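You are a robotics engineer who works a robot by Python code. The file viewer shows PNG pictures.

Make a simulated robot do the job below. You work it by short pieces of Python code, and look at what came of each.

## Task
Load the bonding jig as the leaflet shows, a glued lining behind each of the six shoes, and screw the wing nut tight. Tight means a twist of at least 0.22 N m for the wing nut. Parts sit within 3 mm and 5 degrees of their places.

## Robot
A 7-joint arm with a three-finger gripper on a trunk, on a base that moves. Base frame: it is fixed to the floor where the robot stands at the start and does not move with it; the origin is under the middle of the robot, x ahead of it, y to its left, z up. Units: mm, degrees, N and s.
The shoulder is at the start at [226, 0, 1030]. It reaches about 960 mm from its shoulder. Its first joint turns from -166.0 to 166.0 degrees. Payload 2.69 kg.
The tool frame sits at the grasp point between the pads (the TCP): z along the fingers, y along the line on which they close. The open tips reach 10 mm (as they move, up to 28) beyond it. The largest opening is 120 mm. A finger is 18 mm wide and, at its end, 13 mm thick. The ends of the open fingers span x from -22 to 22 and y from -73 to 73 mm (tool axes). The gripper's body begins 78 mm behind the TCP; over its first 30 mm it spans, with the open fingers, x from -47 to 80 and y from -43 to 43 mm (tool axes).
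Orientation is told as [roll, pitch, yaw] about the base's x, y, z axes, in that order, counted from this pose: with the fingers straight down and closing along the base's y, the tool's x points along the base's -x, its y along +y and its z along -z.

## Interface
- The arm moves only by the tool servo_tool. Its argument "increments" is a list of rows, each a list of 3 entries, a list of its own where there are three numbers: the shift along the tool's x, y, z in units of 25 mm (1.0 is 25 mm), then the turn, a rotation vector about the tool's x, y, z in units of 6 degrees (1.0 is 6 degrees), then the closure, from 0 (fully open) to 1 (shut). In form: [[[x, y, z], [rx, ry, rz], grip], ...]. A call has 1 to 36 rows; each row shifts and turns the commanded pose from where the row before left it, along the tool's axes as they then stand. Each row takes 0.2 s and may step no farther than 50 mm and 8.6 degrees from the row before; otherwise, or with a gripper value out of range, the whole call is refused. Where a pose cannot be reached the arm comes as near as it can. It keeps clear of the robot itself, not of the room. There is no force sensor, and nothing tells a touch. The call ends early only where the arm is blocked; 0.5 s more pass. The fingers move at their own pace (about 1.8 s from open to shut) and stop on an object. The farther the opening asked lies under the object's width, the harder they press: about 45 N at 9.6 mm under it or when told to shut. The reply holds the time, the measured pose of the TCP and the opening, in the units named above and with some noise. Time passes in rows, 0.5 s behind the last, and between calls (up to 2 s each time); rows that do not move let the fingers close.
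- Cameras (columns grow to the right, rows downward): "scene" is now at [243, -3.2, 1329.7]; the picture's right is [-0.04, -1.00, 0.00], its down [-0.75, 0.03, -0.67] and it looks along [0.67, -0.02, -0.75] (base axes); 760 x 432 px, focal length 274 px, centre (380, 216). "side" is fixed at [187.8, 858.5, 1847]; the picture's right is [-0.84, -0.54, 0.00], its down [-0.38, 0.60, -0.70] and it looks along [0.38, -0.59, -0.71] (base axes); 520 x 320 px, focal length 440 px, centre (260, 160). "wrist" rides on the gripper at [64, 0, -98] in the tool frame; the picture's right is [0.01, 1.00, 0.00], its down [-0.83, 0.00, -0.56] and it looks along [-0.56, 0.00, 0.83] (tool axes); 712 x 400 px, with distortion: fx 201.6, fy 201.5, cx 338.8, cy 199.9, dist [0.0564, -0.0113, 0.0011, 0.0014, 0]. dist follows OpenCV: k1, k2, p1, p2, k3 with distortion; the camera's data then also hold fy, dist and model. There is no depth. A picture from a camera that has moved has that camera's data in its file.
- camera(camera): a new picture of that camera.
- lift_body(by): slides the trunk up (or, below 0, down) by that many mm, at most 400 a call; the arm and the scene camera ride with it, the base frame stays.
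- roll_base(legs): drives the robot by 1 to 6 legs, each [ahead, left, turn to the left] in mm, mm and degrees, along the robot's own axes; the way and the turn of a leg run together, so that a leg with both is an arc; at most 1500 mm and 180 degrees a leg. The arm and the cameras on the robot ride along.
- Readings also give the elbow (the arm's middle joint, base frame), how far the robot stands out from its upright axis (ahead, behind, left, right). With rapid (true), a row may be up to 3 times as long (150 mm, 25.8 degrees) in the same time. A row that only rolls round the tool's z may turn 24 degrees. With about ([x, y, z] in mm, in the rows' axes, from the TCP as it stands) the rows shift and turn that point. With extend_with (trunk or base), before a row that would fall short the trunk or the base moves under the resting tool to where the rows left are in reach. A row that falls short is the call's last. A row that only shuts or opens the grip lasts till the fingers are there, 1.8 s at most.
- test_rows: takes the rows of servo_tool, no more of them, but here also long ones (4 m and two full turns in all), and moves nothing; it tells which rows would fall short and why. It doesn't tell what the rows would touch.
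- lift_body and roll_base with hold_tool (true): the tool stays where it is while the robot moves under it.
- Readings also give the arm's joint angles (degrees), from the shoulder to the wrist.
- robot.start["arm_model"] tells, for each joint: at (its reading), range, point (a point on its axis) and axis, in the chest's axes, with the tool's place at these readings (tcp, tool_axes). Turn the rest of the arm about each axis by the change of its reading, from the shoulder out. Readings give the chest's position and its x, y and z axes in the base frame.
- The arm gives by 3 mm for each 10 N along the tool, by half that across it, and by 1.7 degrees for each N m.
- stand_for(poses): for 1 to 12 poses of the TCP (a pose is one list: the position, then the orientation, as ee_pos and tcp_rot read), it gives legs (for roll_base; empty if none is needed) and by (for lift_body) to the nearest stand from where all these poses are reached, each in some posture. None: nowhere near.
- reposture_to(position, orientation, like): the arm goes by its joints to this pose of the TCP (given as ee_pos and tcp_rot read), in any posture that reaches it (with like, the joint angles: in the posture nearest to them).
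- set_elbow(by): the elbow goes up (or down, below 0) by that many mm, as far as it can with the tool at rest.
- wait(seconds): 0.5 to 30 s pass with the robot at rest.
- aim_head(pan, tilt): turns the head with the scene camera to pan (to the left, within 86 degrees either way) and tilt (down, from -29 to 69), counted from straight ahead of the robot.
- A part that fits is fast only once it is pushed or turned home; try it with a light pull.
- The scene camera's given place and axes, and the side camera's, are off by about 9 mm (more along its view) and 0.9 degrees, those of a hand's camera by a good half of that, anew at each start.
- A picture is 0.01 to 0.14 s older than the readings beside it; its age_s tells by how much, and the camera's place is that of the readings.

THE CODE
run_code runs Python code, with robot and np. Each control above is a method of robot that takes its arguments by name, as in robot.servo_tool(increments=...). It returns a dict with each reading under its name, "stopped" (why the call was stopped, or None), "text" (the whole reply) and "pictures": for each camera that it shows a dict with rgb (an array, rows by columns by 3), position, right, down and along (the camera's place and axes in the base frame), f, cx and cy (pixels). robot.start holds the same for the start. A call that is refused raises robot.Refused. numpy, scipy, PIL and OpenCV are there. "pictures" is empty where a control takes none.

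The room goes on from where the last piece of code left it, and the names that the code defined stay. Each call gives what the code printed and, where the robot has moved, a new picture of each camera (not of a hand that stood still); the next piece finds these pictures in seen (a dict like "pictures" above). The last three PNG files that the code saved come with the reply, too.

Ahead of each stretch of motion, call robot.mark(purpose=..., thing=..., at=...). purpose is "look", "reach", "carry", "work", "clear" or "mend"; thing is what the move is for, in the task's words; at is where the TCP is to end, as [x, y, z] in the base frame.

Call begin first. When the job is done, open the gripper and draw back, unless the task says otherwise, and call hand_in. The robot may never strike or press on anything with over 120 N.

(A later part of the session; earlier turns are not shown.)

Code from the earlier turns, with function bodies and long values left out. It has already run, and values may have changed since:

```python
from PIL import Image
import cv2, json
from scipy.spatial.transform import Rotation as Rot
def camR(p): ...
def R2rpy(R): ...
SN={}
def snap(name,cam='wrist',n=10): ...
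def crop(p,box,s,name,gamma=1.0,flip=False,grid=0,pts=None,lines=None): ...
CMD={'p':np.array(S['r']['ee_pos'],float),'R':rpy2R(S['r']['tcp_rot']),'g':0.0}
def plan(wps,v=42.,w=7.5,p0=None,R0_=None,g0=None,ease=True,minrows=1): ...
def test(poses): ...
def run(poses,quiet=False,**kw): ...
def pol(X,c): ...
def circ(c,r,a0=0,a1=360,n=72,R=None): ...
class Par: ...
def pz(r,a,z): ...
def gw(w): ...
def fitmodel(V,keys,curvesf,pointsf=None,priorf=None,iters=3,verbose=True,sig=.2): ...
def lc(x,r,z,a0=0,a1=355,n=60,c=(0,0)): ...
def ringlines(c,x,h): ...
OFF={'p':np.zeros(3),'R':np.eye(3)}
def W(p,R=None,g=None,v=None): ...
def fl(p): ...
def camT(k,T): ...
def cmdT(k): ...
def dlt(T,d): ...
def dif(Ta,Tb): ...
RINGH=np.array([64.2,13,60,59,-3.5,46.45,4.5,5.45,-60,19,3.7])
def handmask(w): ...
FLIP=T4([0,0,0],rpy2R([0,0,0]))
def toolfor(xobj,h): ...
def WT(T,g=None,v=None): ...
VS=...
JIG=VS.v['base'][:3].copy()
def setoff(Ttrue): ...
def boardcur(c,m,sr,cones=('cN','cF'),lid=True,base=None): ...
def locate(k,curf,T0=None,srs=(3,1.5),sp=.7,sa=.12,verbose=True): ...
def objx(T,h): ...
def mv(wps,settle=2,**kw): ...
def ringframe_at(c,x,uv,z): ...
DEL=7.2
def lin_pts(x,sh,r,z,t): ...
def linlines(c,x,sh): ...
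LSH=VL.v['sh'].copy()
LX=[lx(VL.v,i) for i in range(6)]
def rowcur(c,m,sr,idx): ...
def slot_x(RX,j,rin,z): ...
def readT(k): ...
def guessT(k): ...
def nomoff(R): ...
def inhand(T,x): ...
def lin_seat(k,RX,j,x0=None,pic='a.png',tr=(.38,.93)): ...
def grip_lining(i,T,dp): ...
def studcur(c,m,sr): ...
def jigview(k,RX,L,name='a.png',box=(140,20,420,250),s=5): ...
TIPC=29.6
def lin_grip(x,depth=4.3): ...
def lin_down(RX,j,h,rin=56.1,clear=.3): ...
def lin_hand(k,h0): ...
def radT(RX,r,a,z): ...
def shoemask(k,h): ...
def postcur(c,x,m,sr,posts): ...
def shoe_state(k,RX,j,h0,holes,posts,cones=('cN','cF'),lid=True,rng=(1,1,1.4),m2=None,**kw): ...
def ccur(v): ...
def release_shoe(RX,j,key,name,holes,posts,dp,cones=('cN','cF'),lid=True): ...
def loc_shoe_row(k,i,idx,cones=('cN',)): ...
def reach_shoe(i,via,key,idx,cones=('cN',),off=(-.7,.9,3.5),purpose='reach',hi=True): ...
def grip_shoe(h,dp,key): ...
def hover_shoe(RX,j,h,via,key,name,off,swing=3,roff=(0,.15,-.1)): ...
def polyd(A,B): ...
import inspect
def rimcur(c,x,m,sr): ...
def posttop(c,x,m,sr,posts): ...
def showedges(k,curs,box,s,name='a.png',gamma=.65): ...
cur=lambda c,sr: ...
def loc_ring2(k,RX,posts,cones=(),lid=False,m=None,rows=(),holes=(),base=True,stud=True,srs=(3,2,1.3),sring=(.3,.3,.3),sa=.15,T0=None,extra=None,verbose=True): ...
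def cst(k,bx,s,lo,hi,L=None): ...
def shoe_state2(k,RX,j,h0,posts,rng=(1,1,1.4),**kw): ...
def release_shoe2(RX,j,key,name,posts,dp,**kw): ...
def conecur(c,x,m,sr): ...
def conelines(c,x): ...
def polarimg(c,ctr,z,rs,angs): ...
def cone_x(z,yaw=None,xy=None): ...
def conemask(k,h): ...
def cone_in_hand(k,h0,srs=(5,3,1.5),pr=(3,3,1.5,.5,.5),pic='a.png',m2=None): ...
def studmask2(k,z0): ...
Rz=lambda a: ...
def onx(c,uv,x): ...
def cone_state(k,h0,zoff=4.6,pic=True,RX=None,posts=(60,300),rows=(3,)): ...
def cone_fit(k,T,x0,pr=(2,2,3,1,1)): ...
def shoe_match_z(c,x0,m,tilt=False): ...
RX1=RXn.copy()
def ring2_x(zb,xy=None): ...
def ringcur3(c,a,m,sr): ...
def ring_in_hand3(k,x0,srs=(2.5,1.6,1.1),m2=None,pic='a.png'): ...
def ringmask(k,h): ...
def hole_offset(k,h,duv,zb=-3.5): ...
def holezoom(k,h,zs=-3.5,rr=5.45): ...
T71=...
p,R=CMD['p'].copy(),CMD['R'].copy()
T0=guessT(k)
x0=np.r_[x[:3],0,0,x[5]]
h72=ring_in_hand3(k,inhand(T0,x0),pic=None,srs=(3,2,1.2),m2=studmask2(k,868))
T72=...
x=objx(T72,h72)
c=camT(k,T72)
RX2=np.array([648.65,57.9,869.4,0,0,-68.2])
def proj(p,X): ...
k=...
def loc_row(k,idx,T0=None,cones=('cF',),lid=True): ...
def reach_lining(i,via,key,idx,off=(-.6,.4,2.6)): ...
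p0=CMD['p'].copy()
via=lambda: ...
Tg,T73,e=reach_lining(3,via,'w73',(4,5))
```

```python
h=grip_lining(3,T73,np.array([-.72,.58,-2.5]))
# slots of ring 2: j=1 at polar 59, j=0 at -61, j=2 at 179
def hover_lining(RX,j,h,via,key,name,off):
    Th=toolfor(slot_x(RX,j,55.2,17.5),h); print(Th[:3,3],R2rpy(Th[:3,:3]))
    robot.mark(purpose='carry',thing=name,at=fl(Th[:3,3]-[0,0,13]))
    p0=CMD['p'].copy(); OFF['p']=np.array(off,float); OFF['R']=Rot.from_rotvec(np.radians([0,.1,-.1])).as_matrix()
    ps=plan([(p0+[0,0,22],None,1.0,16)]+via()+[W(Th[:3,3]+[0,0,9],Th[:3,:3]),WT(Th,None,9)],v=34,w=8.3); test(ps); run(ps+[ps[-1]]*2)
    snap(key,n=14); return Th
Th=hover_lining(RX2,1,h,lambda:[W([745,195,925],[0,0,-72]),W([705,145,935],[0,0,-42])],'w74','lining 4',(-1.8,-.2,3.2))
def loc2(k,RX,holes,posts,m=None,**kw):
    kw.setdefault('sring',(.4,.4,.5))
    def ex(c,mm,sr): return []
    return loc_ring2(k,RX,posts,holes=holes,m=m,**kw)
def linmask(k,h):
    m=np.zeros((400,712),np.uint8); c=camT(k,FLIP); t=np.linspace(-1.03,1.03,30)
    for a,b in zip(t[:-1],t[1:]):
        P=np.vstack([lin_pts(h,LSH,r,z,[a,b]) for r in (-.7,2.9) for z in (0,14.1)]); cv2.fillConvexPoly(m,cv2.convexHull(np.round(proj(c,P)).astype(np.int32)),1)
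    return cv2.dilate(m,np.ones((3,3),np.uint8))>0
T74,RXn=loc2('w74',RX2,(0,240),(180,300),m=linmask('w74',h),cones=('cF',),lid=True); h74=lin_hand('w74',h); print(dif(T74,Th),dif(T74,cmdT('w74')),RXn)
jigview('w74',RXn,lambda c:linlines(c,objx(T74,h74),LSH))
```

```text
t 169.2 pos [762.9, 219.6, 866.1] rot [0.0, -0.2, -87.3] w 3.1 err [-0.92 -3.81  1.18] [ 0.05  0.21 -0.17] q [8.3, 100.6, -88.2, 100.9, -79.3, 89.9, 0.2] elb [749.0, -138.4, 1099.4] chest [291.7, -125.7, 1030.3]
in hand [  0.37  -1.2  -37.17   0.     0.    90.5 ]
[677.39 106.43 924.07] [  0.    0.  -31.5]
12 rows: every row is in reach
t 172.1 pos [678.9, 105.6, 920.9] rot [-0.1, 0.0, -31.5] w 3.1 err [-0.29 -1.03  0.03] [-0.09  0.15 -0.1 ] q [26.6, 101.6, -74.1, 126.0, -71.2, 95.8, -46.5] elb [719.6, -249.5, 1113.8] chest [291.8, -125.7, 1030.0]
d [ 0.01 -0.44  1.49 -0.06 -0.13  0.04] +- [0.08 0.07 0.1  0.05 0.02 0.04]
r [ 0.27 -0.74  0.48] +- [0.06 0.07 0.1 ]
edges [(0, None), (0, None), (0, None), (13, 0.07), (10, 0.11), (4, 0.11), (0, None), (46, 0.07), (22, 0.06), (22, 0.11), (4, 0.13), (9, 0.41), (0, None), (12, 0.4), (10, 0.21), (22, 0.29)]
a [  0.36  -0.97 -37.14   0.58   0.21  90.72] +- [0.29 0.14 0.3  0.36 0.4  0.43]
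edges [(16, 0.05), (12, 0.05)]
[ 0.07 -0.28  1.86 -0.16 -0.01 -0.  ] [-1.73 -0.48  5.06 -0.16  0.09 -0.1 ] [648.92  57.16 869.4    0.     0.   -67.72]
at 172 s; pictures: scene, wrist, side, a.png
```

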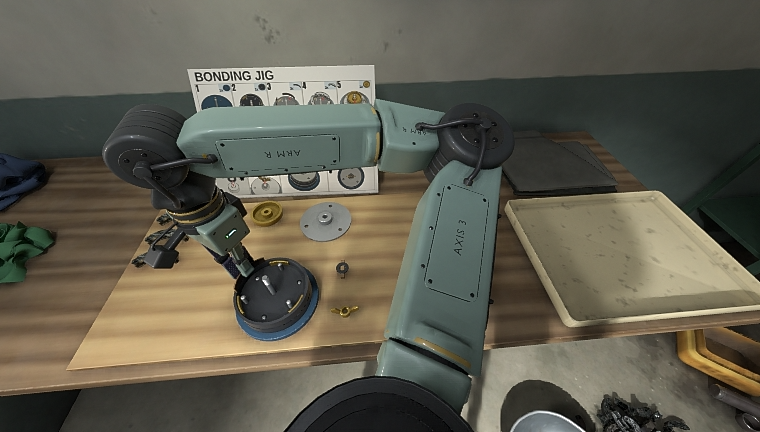

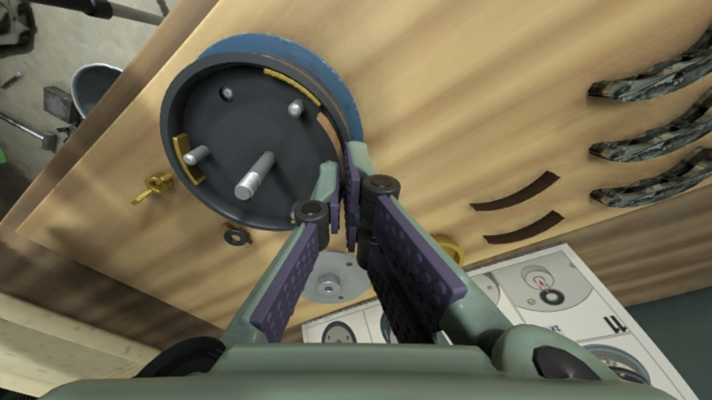

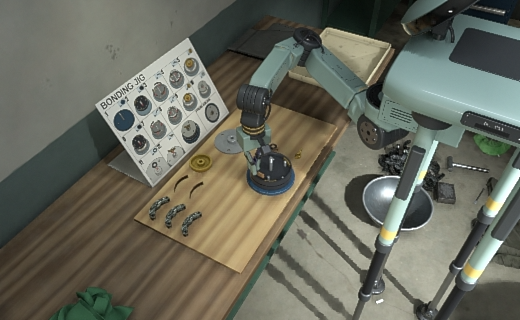

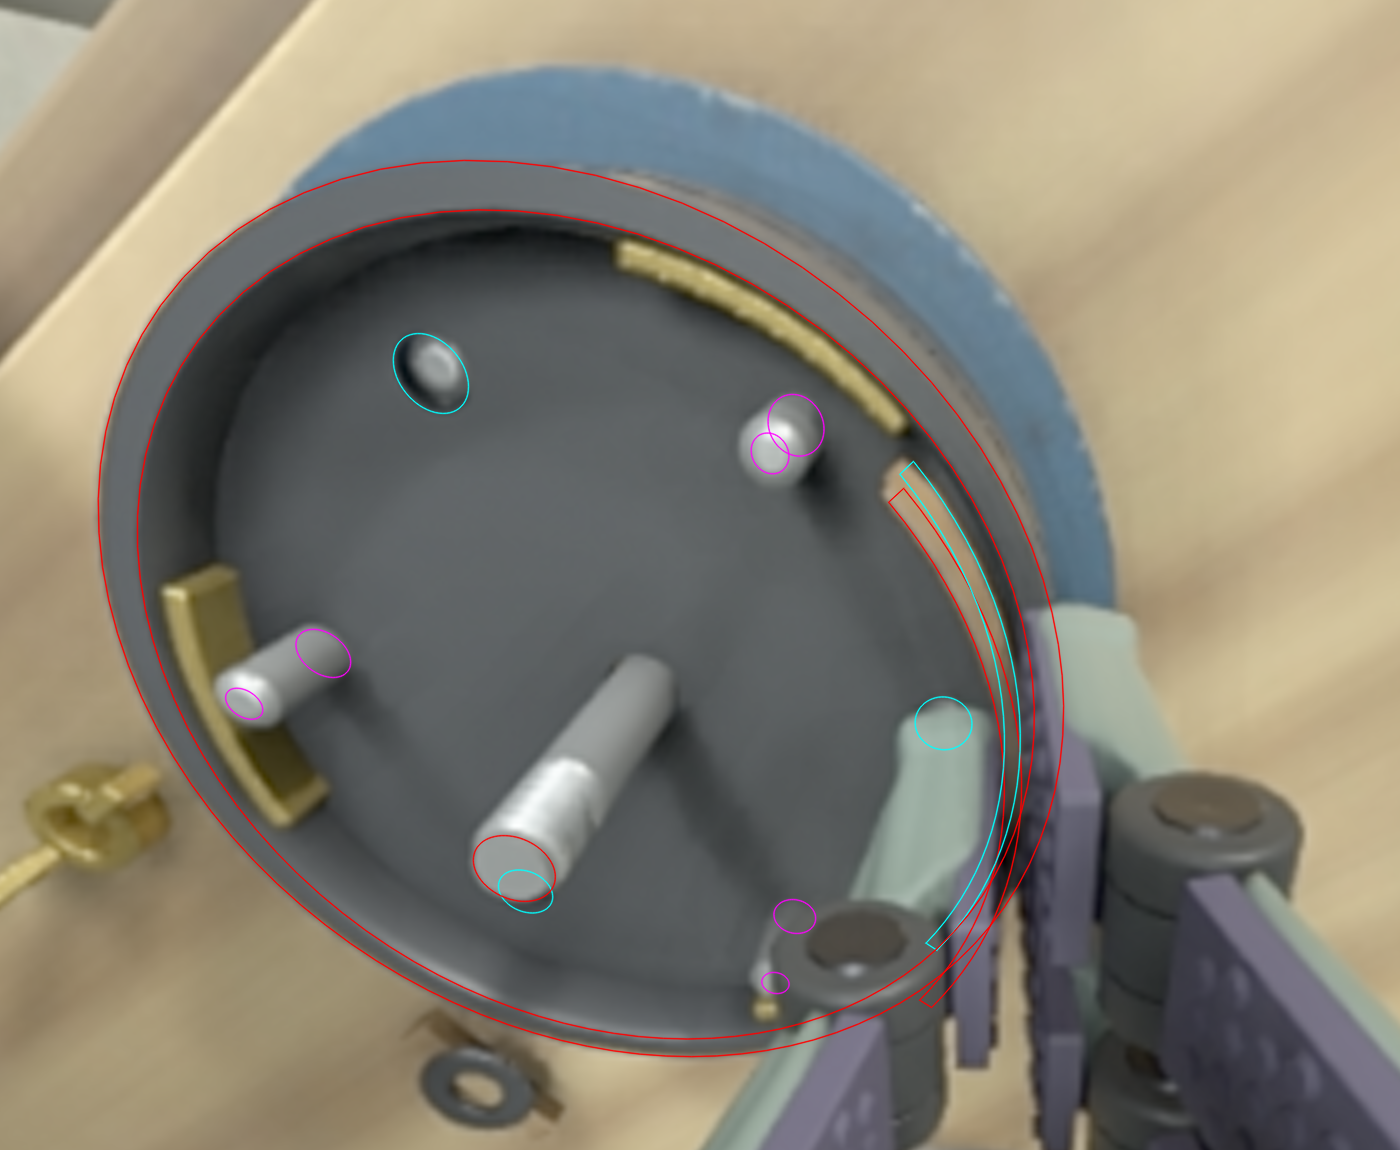

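```python
def multi_ring(views,RX,sr_list=(2.5,1.3),pr=(1,1,1.5,.3,.3,1)):
    T0={k:SN[k]['T'] for k,_ in views}; G={k:guess for k,guess in ((k,readT(k)) for k,_ in views)}
    Vv=Par(r=np.zeros(6),**{k:np.zeros(6) for k,_ in views}); keys=['r']+[k for k,_ in views]
    def cur(v,sr):
        o=[]; X=RX+v['r']
        for k,kw in views:
            c=camT(k,dlt(T0[k],v[k])); m0=handmask(SN[k]['width'])|kw.get('m',False); mm=m0|studmask2(k,868); cp=c['position']; a=np.degrees(np.arctan2(cp[1]-JIG[1],cp[0]-JIG[0]))
            o+=boardcur(c,mm,sr,cones=('cF',),lid=kw.get('lid',True))+rimcur(c,X,mm,sr)+posttop(c,X,mm,sr,kw['posts'])+rowcur(c,mm,sr,kw.get('rows',()))+studcur(c,m0,sr)
            o+=[(c,lc(X,4.5,0,n=14,c=pz(46.45,an,0)[:2]),dict(mask=mm,srch=min(sr,2),minmag=1.5)) for an in kw['holes']]
            o+=[(c,circ(VS.v['base'][:3],74.9,a-50,a+50,30),dict(mask=mm,srch=sr))]
        return o
    def prior(v): return np.concatenate([v['r']/np.array(pr)]+[dif(dlt(T0[k],v[k]),G[k])/np.array([1,1,1.2,.25,.25,.25]) for k,_ in views])
    for sr in sr_list: fitmodel(Vv,keys,lambda v:cur(v,sr),None,prior,iters=2,verbose=sr==sr_list[-1])
    return RX+Vv.v['r'],{k:dlt(T0[k],Vv.v[k]) for k,_ in views}
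Rn,Ts=multi_ring([('w72',dict(posts=(60,180),holes=(120,240))),('w74',dict(posts=(180,300),holes=(240,),rows=(4,5),m=linmask('w74',h74)))],RX2)
print(Rn); print(dif(Ts['w74'],cmdT('w74')),dif(Ts['w72'],cmdT('w72')))
print('rel old',T74[:3,3]-RXn[:3],'rel new',Ts['w74'][:3,3]-Rn[:3])
```

```text
r [ 0.46 -0.73  0.08 -0.21  0.08  0.4 ] +- [0.04 0.06 0.1  0.08 0.07 0.1 ]
w72 [ 0.73 -0.6   1.57 -0.91 -0.14  0.1 ] +- [0.14 0.08 0.1  0.09 0.07 0.12]
w74 [ 0.36  0.04  0.27  0.01  0.06 -0.1 ] +- [0.06 0.06 0.09 0.02 0.03 0.02]
edges [(0, None), (0, None), (0, None), (0, None), (0, None), (0, None), (0, None), (50, 0.08), (28, 0.14), (28, 0.11), (6, 0.36), (6, 0.47), (10, 0.12), (10, 0.25), (8, 0.24), (17, 0.28), (0, None), (0, None), (0, None), (13, 0.08), (10, 0.1), (4, 0.13), (0, None), (46, 0.05), (22, 0.06), (22, 0.08), (4, 0.2), (9, 0.43), (22, 0.06), (22, 0.14), (5, 0.77), (22, 0.07), (22, 0.04), (5, 0.48), (10, 0.3), (12, 0.41), (25, 0.43)]
[649.11  57.17 869.48  -0.21   0.08 -67.8 ]
[-1.37 -0.44  5.33 -0.14  0.15 -0.2 ] [ 0.11 -1.28  3.88 -0.29 -0.18 -0.03]
rel old [28.54 49.   56.53] rel new [28.72 49.02 56.72]
at 172 s; pictures: none, as the robot has not moved
```

```python
RX2=np.r_[Rn[:3],0,0,Rn[5]]; T74=Ts['w74']
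def down_lining(RX,j,h,T,key,holes,posts,rin=56.0,**kw):
    setoff(T); Tm,Tp,zb=lin_down(RX,j,h,rin=rin,clear=.4); mv([WT(Tm),WT(Tp)],v=5)
    snap(key,n=12); T,RXn=loc2(key,RX,holes,posts,m=linmask(key,h),sring=(.15,.15,.2),**kw); e=dif(T,Tp); e[:2]-=(RXn-RX)[:2]; print('err',e,RXn); h2=lin_hand(key,h); x=objx(T,h2)
    pp=pol(lin_pts(x,LSH,LSH[3],0,[-1,0,1]),RXn); pp[:,1]=(pp[:,1]-RXn[5]-DEL-120*j+180)%360-180; print('outer face',pp.round(2).tolist(),'above floor',x[2]-RX[2],'tilt',x[3:5])
    jigview(key,RXn,lambda c:linlines(c,x,LSH),box=(260,70,390,240),s=6); setoff(T); return T,Tp,e,h2,RXn
T75,Tp,e,h75,RXn=down_lining(RX2,1,h74,T74,'w75',(240,),(180,300),cones=('cF',),lid=True,rows=(4,5))
```

```text
t 173.6 pos [678.5, 105.9, 909.4] rot [-0.3, -0.1, -31.4] w 3.1 err [-0.75 -1.32  2.27] [ 0.15  0.1  -0.28] q [26.4, 100.8, -75.9, 126.6, -72.7, 94.9, -46.3] elb [722.8, -251.5, 1107.4] chest [291.7, -125.7, 1030.1]
d [-0.42  0.17  0.13  0.09 -0.2   0.02] +- [0.06 0.05 0.04 0.02 0.02 0.02]
r [-0.02  0.17 -0.06] +- [0.05 0.05 0.1 ]
edges [(0, None), (0, None), (0, None), (14, 0.08), (10, 0.08), (5, 0.05), (0, None), (45, 0.05), (14, 0.15), (22, 0.11), (3, 0.2), (9, 0.48), (22, 0.08), (22, 0.14), (5, 0.69), (22, 0.1), (22, 0.15), (5, 0.45), (12, 0.4), (10, 0.15), (21, 0.63)]
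err [-0.68  0.31  0.2   0.24 -0.15 -0.05] [649.09  57.34 869.48   0.     0.   -67.86]
a [  0.38  -1.33 -37.16  -1.21   0.01  91.  ] +- [0.3  0.14 0.3  0.35 0.39 0.42]
edges [(16, 0.06), (12, 0.06)]
outer face [[57.4, -38.18], [57.94, 0.78], [58.03, 39.52]] above floor 6.041621572951385 tilt [-1.39  0.61]
at 174 s; pictures: scene, wrist, side, a.png
```

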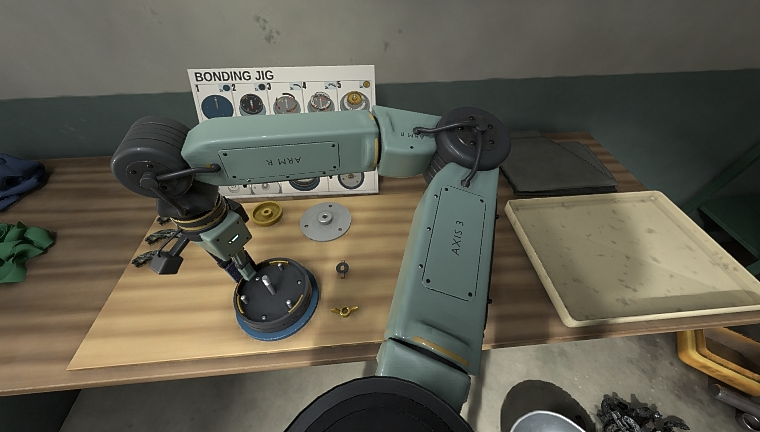

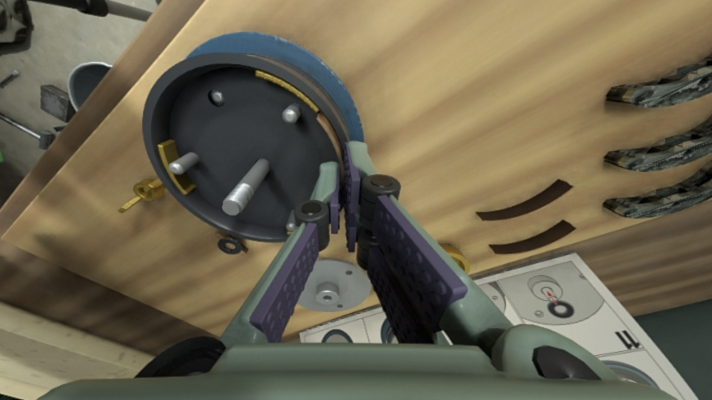

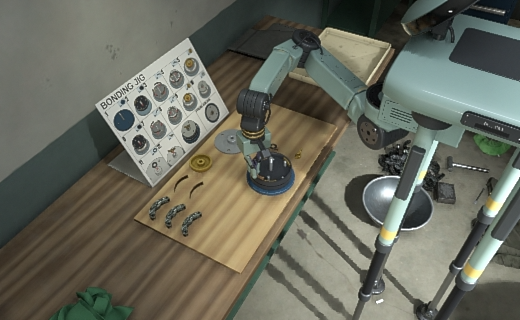

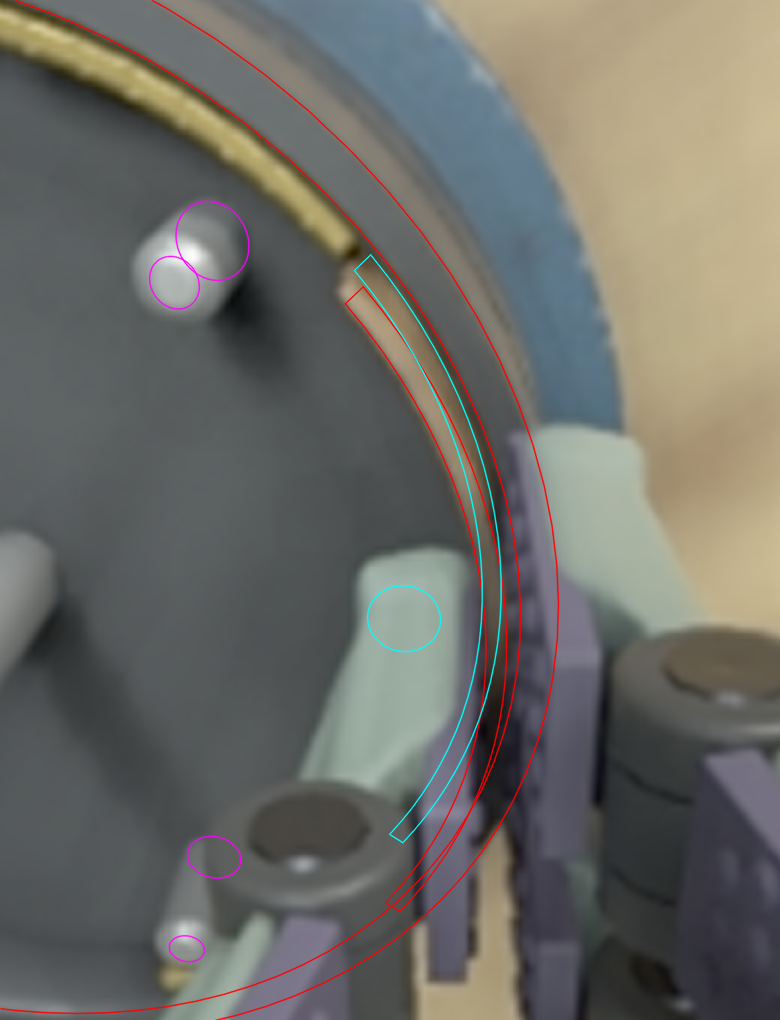

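```python
def release_lining(RX,j,key,name,holes,posts,dp=(0,0,0),**kw):
    p,R=CMD['p']+np.array(dp,float),CMD['R'].copy(); g=CMD['g']
    robot.mark(purpose='clear',thing=name,at=fl(p+[0,0,25]))
    run(([(p,R,g)]*2 if np.any(dp) else [])+[(p,R,gw(6.5)),(p+[0,0,1.2],R,gw(13)),(p+[0,0,1.2],R,gw(13))])
    snap(key,n=12); T,RXn=loc2(key,RX,holes,posts,m=linmask(key,inhand(guessT(key),slot_x(RX,j,55.8,1))),sring=(.15,.15,.2),**kw); x=lin_seat(key,RXn,j,x0=slot_x(RXn,j,55.6,1),tr=(0,.93))
    c=camT(key,T); a=crop(SN[key],(285,90,375,240),7,'a.png',gamma=.7,lines=linlines(c,x,LSH)[:1]+ringlines(c,RXn,RINGH)[:2]); b=crop(SN[key],(285,90,375,240),7,'a.png',gamma=.7,grid=5); Image.fromarray(np.hstack([a,b])).save('a.png'); setoff(T); return T,x,RXn
RX2=(RX2+RXn)/2
T76,lx4,RXn=release_lining(RX2,1,'w76','lining 4',(240,),(180,300),dp=(.85,-.35,-.1),cones=('cF',),lid=True,rows=(4,5))
```

```text
t 174.7 pos [678.9, 106.0, 908.5] rot [-0.3, 0.0, -31.4] w 13.2 err [-1.2  -0.87  0.27] [ 0.2   0.19 -0.28] q [26.5, 100.8, -75.8, 126.5, -72.6, 95.0, -46.6] elb [723.8, -248.8, 1104.6] chest [291.9, -125.7, 1030.0]
d [ 0.63 -0.54  0.04  0.08 -0.11  0.01] +- [0.06 0.06 0.03 0.02 0.02 0.02]
r [-0.06  0.25 -0.02] +- [0.05 0.06 0.1 ]
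edges [(0, None), (0, None), (0, None), (22, 0.05), (10, 0.11), (10, 0.14), (0, None), (50, 0.08), (20, 0.07), (24, 0.14), (3, 0.17), (9, 0.47), (22, 0.11), (22, 0.19), (5, 0.64), (22, 0.08), (22, 0.17), (5, 0.31), (12, 0.39), (10, 0.21), (22, 0.6)]
a [677.26 105.31  59.99] +- [1.04 0.59 1.24]
edges [(20, 0.09), (20, 0.11)]
outer face radius, angle (ends, middle) [[57.8747936155575, -38.76931904586348], [57.71766317708067, 0.10655109808976704], [57.19938822928526, 39.2172050881332]]
at 175 s; pictures: scene, wrist, side, a.png
```

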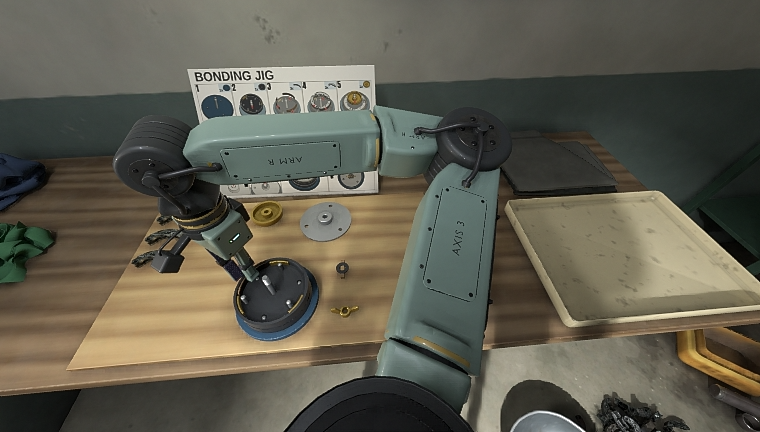

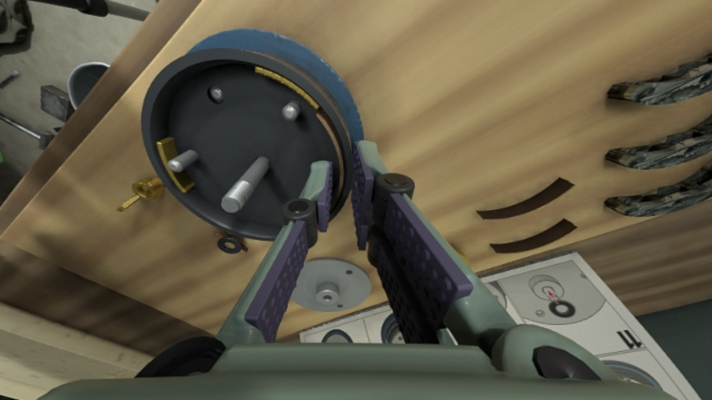

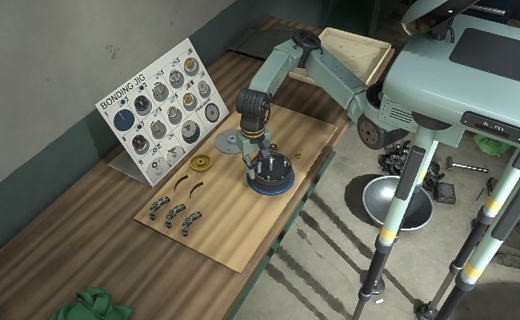

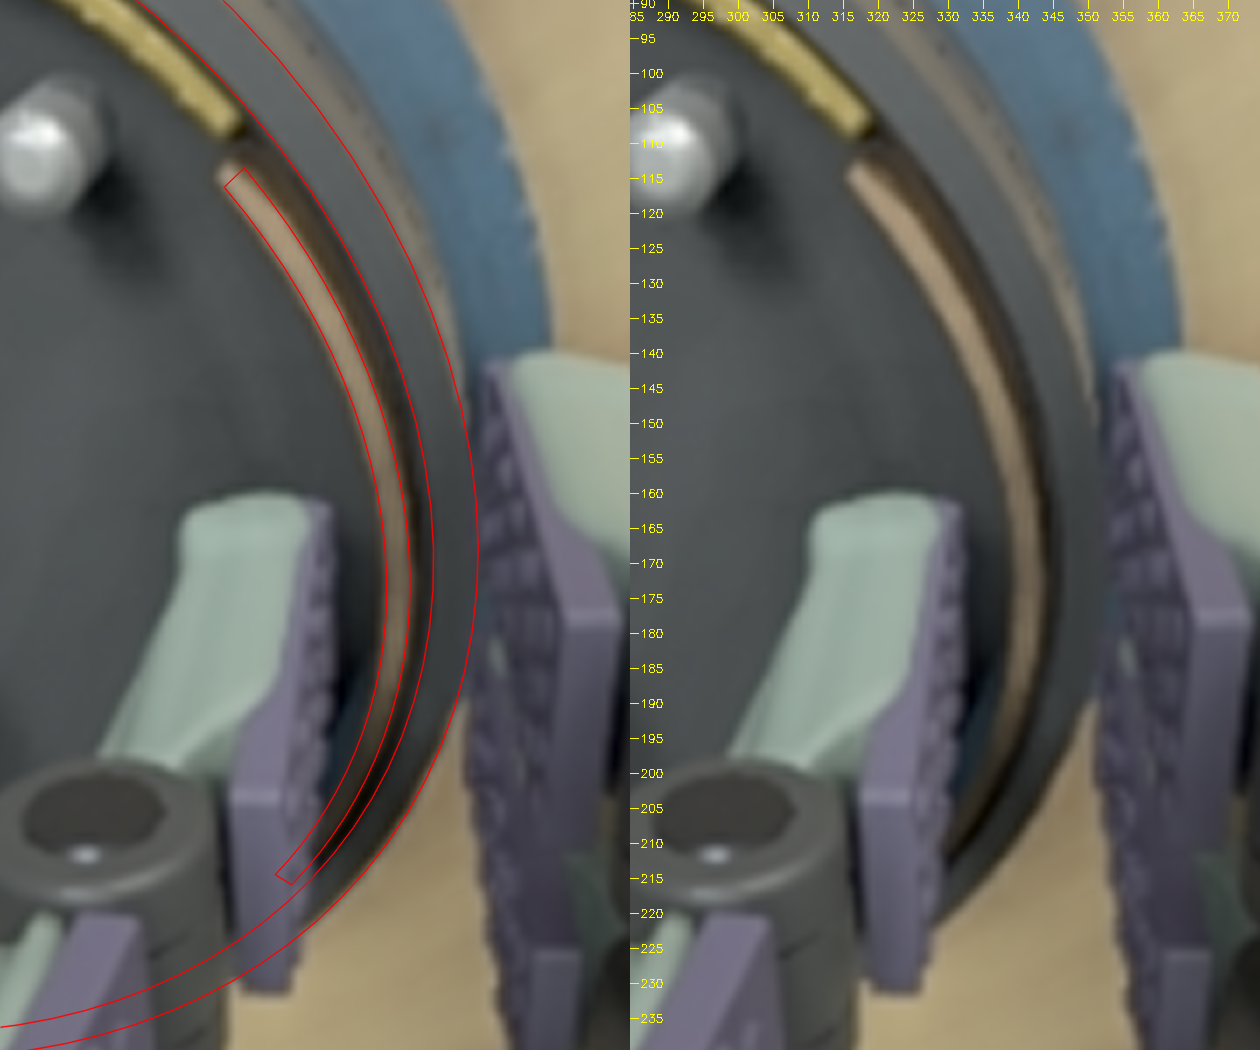

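```python
RX2=(RX2+RXn)/2
def nudge(RX,j,name,rf=55.9):
    a=RX[5]+DEL+120*j; r0=pol(CMD['p']+OFF['p'],RX)[0,0]; z0=(CMD['p']+OFF['p'])[2]-RX[2]
    robot.mark(purpose='work',thing=name,at=fl(radT(RX,rf+6.5,a,36)[:3,3]))
    g=gw(13); ps=[WT(radT(RX,r,a,z),g) for r,z in ((59.3,z0),(60.3,z0-3.5),(60.6,37),(rf+5.7,36.5),(rf+6.5,36.5),(rf+6.5,36.5),(rf+6.5,36.5),(rf+4.8,37.5))]
    return ps
run(nudge(RX2,1,'lining 4'))
snap('w77',n=12); T,RXn=loc2('w77',RX2,(240,),(180,300),m=linmask('w77',inhand(guessT('w77'),slot_x(RX2,1,56.3,1))),sring=(.3,.3,.2),cones=('cF',),lid=True,rows=(4,5)); print(RXn,pol(T[:3,3],RXn))
x=lin_seat('w77',RXn,1,x0=slot_x(RXn,1,56.3,1),tr=(.3,.93)); c=camT('w77',T); setoff(T)
a=crop(SN['w77'],(275,90,365,240),7,'a.png',gamma=.7,lines=linlines(c,x,LSH)[:1]+ringlines(c,RXn,RINGH)[:2]); b=crop(SN['w77'],(275,90,365,240),7,'a.png',gamma=.7); Image.fromarray(np.hstack([a,b])).save('a.png')
```

```text
t 176.6 pos [681.1, 108.0, 906.3] rot [-0.3, -0.1, -30.5] w 13.2 err [-0.45 -2.04  3.89] [-0.11  0.2  -0.14] q [26.0, 100.4, -76.6, 126.3, -73.5, 94.6, -47.3] elb [726.4, -248.5, 1103.3] chest [291.7, -125.8, 1030.1]
d [ 0.17  0.35 -1.17 -0.04 -0.08 -0.04] +- [0.06 0.05 0.03 0.02 0.01 0.02]
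r [0.   0.08 0.  ] +- [0.05 0.05 0.1 ]
edges [(0, None), (0, None), (0, None), (24, 0.08), (10, 0.26), (10, 0.14), (0, None), (49, 0.1), (12, 0.08), (29, 0.09), (4, 0.34), (9, 0.58), (22, 0.11), (22, 0.17), (5, 0.8), (20, 0.09), (20, 0.11), (0, None), (12, 0.47), (10, 0.14), (19, 0.63)]
[649.07  57.46 869.48   0.     0.   -67.83] [[60.85 59.46]]
a [677.45 105.37  60.06] +- [1.08 0.62 1.29]
edges [(17, 0.08), (20, 0.09)]
outer face radius, angle (ends, middle) [[58.097343589505634, -38.7299247371015], [57.880831232602695, 0.0112116996692464], [57.23010448133612, 39.05142495086443]]
at 177 s; pictures: scene, wrist, side, a.png
```

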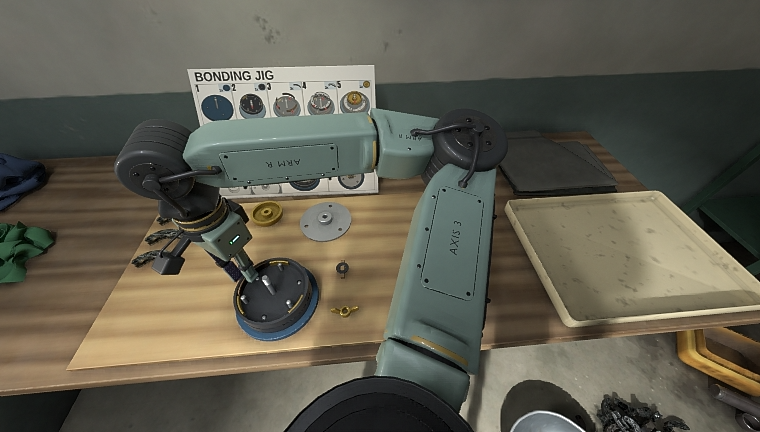

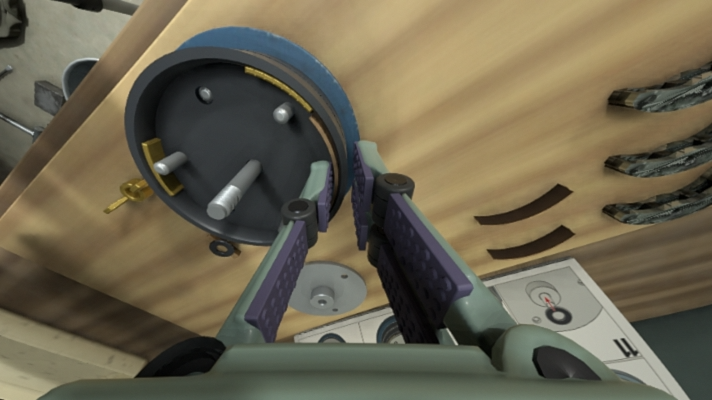

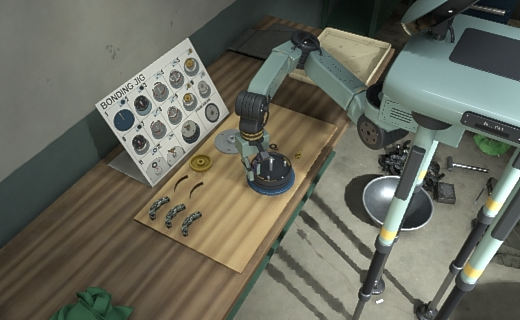

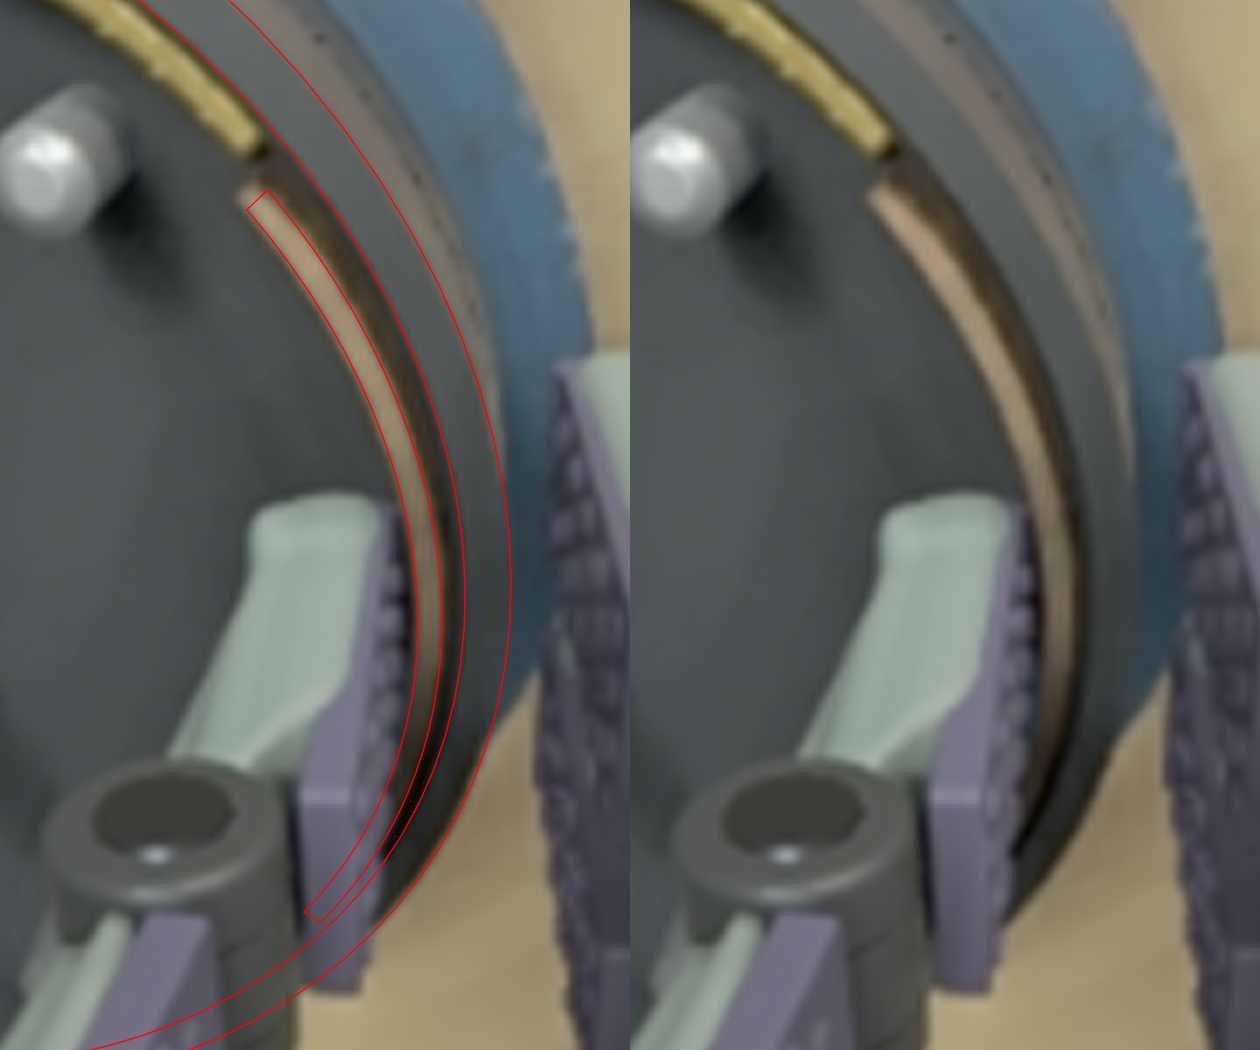

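```python
lx4=x; p0=CMD['p'].copy()
via=lambda:[(p0+np.r_[pz(-1.2,59,0)[:2],8],None,gw(13),8),(p0+[0,0,26],None,gw(14),18),W([740,160,930],[0,0,-58],gw(15))]
Tg,T78,e=reach_lining(4,via,'w78',(5,),off=(-.2,-.1,4.2))
```

```text
t 179.9 pos [820.9, 223.4, 868.0] rot [0.0, -0.2, -87.5] w 14.3 err [-0.26 -2.48  2.18] [ 0.05  0.21 -0.16] q [6.6, 102.4, -91.6, 90.4, -77.8, 88.5, -8.9] elb [744.1, -126.5, 1107.8] chest [291.7, -125.7, 1030.1]
d [ 0.27  0.1  -0.22  0.07  0.03 -0.08] +- [0.17 0.14 0.28 0.08 0.11 0.08]
edges [(8, 0.06), (2, 0.03), (0, None), (0, None), (0, None), (10, 0.07), (0, None), (13, 0.11), (13, 0.06), (0, None)]
err [ 0.21 -0.28  0.36 -0.12  0.1  -0.24] T-cmd [ 0.01 -0.38  4.56  0.13  0.32 -0.24] guess [-0.27 -0.48  4.78  0.06  0.29 -0.16]
at 180 s; pictures: scene, wrist, side, a.png
```

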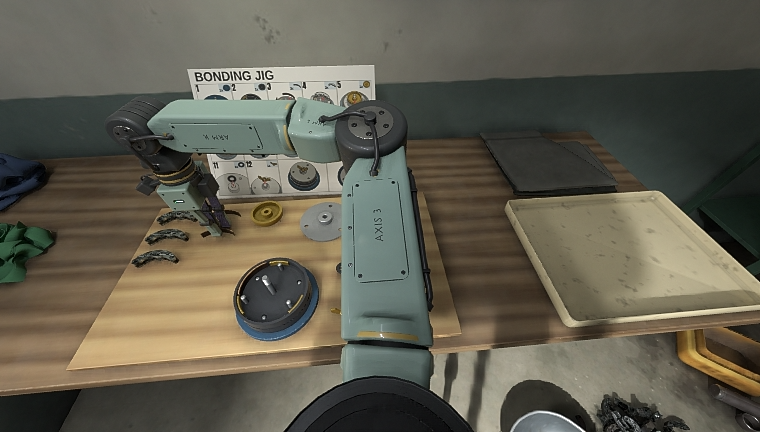

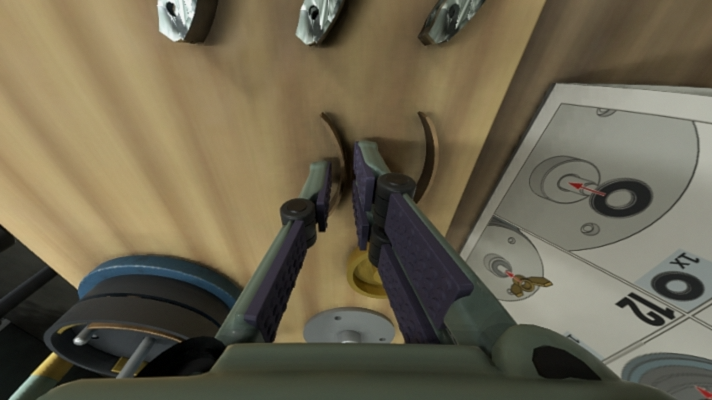

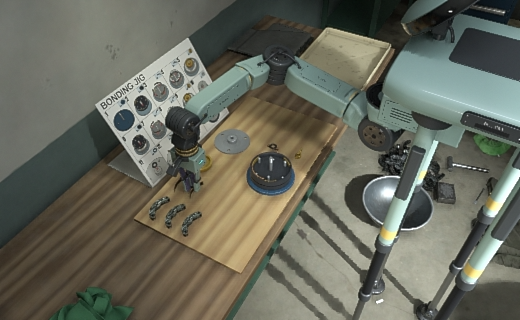

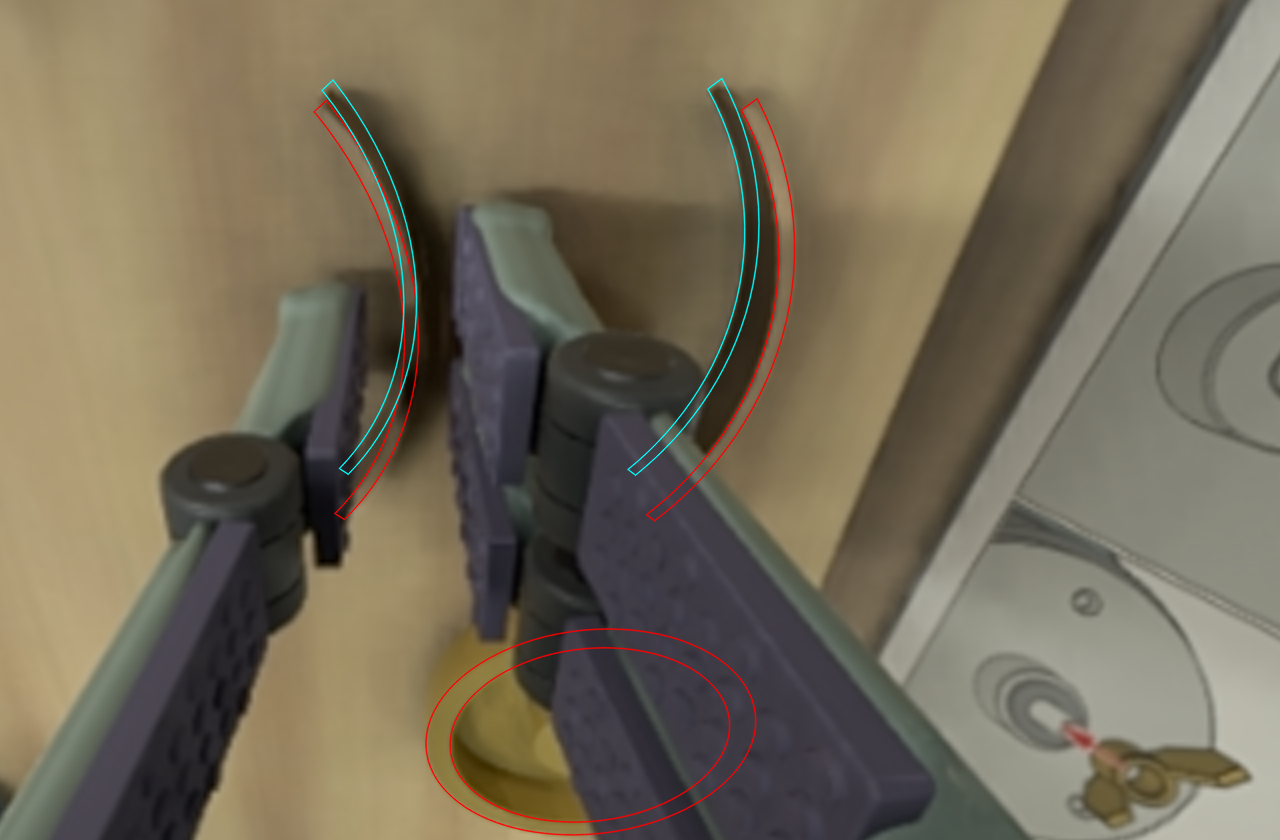

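```python
h=grip_lining(4,T78,np.array([-.2,.28,-.9]))
Th=hover_lining(RX2,0,h,lambda:[W([795,185,915],[0,0,-96]),W([735,70,935],[0,0,-124]),W([702,20,935],[0,0,-143])],'w79','lining 5',(-.6,-1.2,4.2))
T79,RXn=loc2('w79',RX2,(120,),(60,180),m=linmask('w79',h),cones=('cF',),lid=True,sring=(.2,.2,.3)); h79=lin_hand('w79',h); print(dif(T79,Th),dif(T79,cmdT('w79')),RXn)
jigview('w79',RXn,lambda c:linlines(c,objx(T79,h79),LSH))
```

```text
t 181.3 pos [820.7, 223.7, 865.7] rot [0.0, -0.2, -87.5] w 2.7 err [-0.26 -2.46  0.78] [ 0.05  0.21 -0.16] q [6.6, 102.3, -91.7, 90.4, -77.9, 88.4, -8.9] elb [742.4, -126.8, 1102.9] chest [291.7, -125.7, 1030.1]
in hand [  0.22  -1.2  -36.88   0.     0.    90.5 ]
[676.91   8.33 923.85] [   0.      0.   -151.14]
14 rows: every row is in reach
t 184.6 pos [675.6, 8.8, 920.7] rot [-0.1, 0.1, -151.1] w 2.7 err [-1.91 -0.73  1.05] [ 0.14  0.06 -0.06] q [47.6, 107.2, -72.7, 135.5, -65.9, 89.2, 61.5] elb [650.1, -354.1, 1143.9] chest [291.8, -125.7, 1030.4]
d [-0.11  0.45  0.3   0.04 -0.19 -0.12] +- [0.07 0.07 0.1  0.05 0.04 0.04]
r [-0.2   0.3  -0.32] +- [0.06 0.07 0.08]
edges [(0, None), (0, None), (0, None), (2, 0.15), (0, None), (0, None), (2, 0.44), (45, 0.09), (16, 0.12), (23, 0.1), (7, 0.38), (9, 0.55), (11, 0.08), (10, 0.08), (23, 0.32)]
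a [  0.26  -1.3  -36.89  -1.79  -0.17  91.4 ] +- [0.3  0.14 0.3  0.35 0.36 0.43]
edges [(14, 0.08), (11, 0.06)]
[-0.08  0.51  0.34  0.1  -0.13 -0.14] [-0.68 -0.69  4.54  0.1  -0.03 -0.24] [648.87  57.68 869.48   0.     0.   -68.16]
at 185 s; pictures: scene, wrist, side, a.png
```

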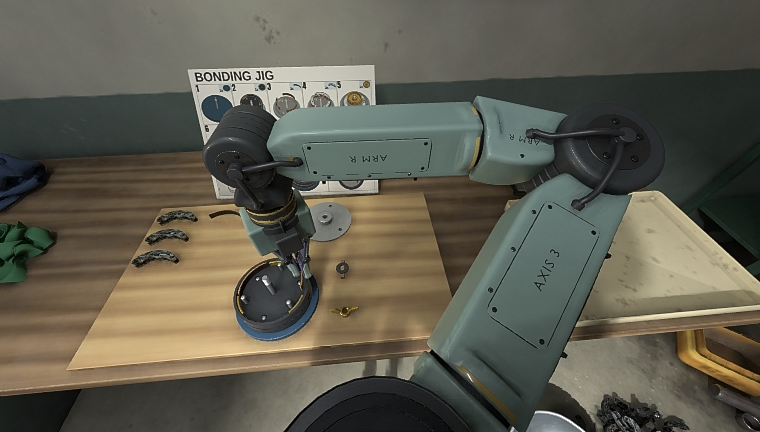

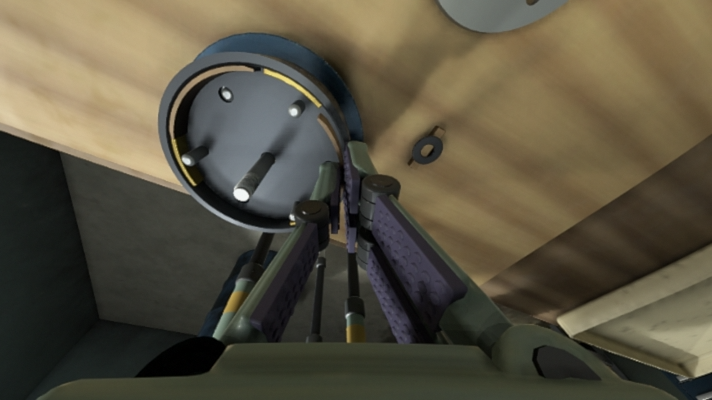

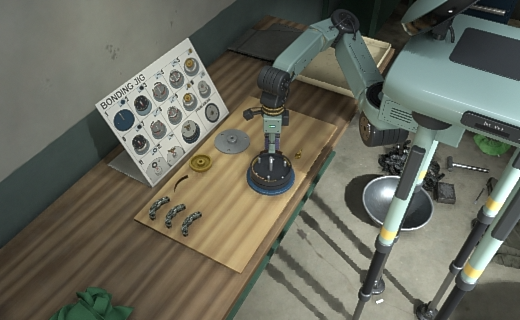

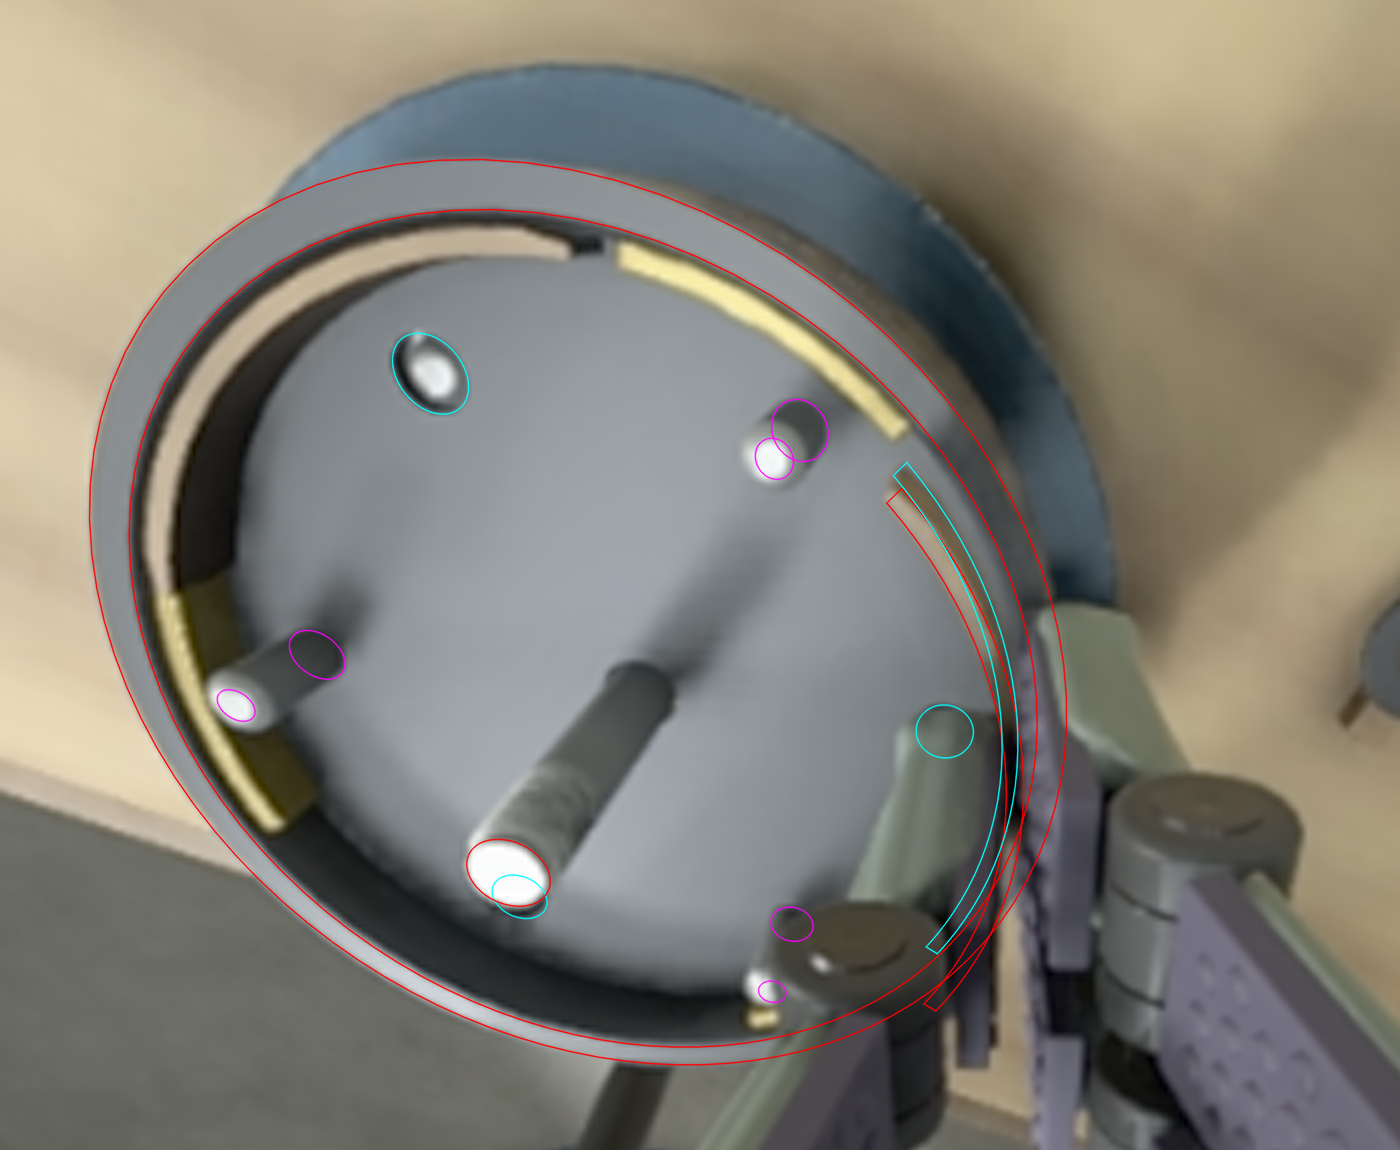

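```python
c=camT('w79',T79); z2p=lambda X,Y:(140+(X-2)/5,20+(Y-2)/5)
for nm,uv,z in (('lin -end',z2p(571,250),15.1),('stop end',z2p(619,256),13),('lin +end',z2p(163,597),15.1),('stop other',z2p(903,430),13)):
    print(nm,ringframe_at(c,RXn,[uv],z))
RX2=(RX2+2*RXn)/3
T80,Tp,e,h80,RXn=down_lining(RX2,0,h79,T79,'w80',(120,),(60,180),rin=56.15,cones=('cF',),lid=True)
```

```text
lin -end [[57.19 89.  ]]
stop end [[57.48 84.61]]
lin +end [[ 55.21 167.38]]
stop other [[58.05 49.64]]
t 186.1 pos [676.0, 9.5, 910.1] rot [1.7, 0.2, -152.0] w 2.7 err [-1.16  0.34  2.14] [ 0.19 -0.01  0.  ] q [46.5, 108.1, -74.8, 136.4, -67.7, 88.5, 63.8] elb [648.7, -346.0, 1149.8] chest [291.8, -125.7, 1030.4]
d [-0.52  0.28 -0.42  0.06 -0.16 -0.14] +- [0.07 0.07 0.09 0.05 0.05 0.05]
r [-0.05  0.08 -0.28] +- [0.05 0.05 0.08]
edges [(0, None), (0, None), (0, None), (1, 0.06), (0, None), (0, None), (0, None), (43, 0.08), (17, 0.17), (22, 0.13), (6, 0.12), (9, 0.65), (13, 0.07), (10, 0.25), (22, 0.17)]
err [-0.08  0.46  0.16  0.09 -0.07 -0.03] [648.88  57.65 869.48   0.     0.   -68.33]
a [  0.25  -1.42 -36.87  -1.63  -0.12  91.11] +- [0.29 0.13 0.3  0.28 0.28 0.38]
edges [(16, 0.05), (3, 0.04)]
outer face [[57.23, -38.58], [57.76, 0.5], [57.91, 39.34]] above floor 6.284310591410076 tilt [-0.04 -0.19]
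at 186 s; pictures: scene, wrist, side, a.png
```

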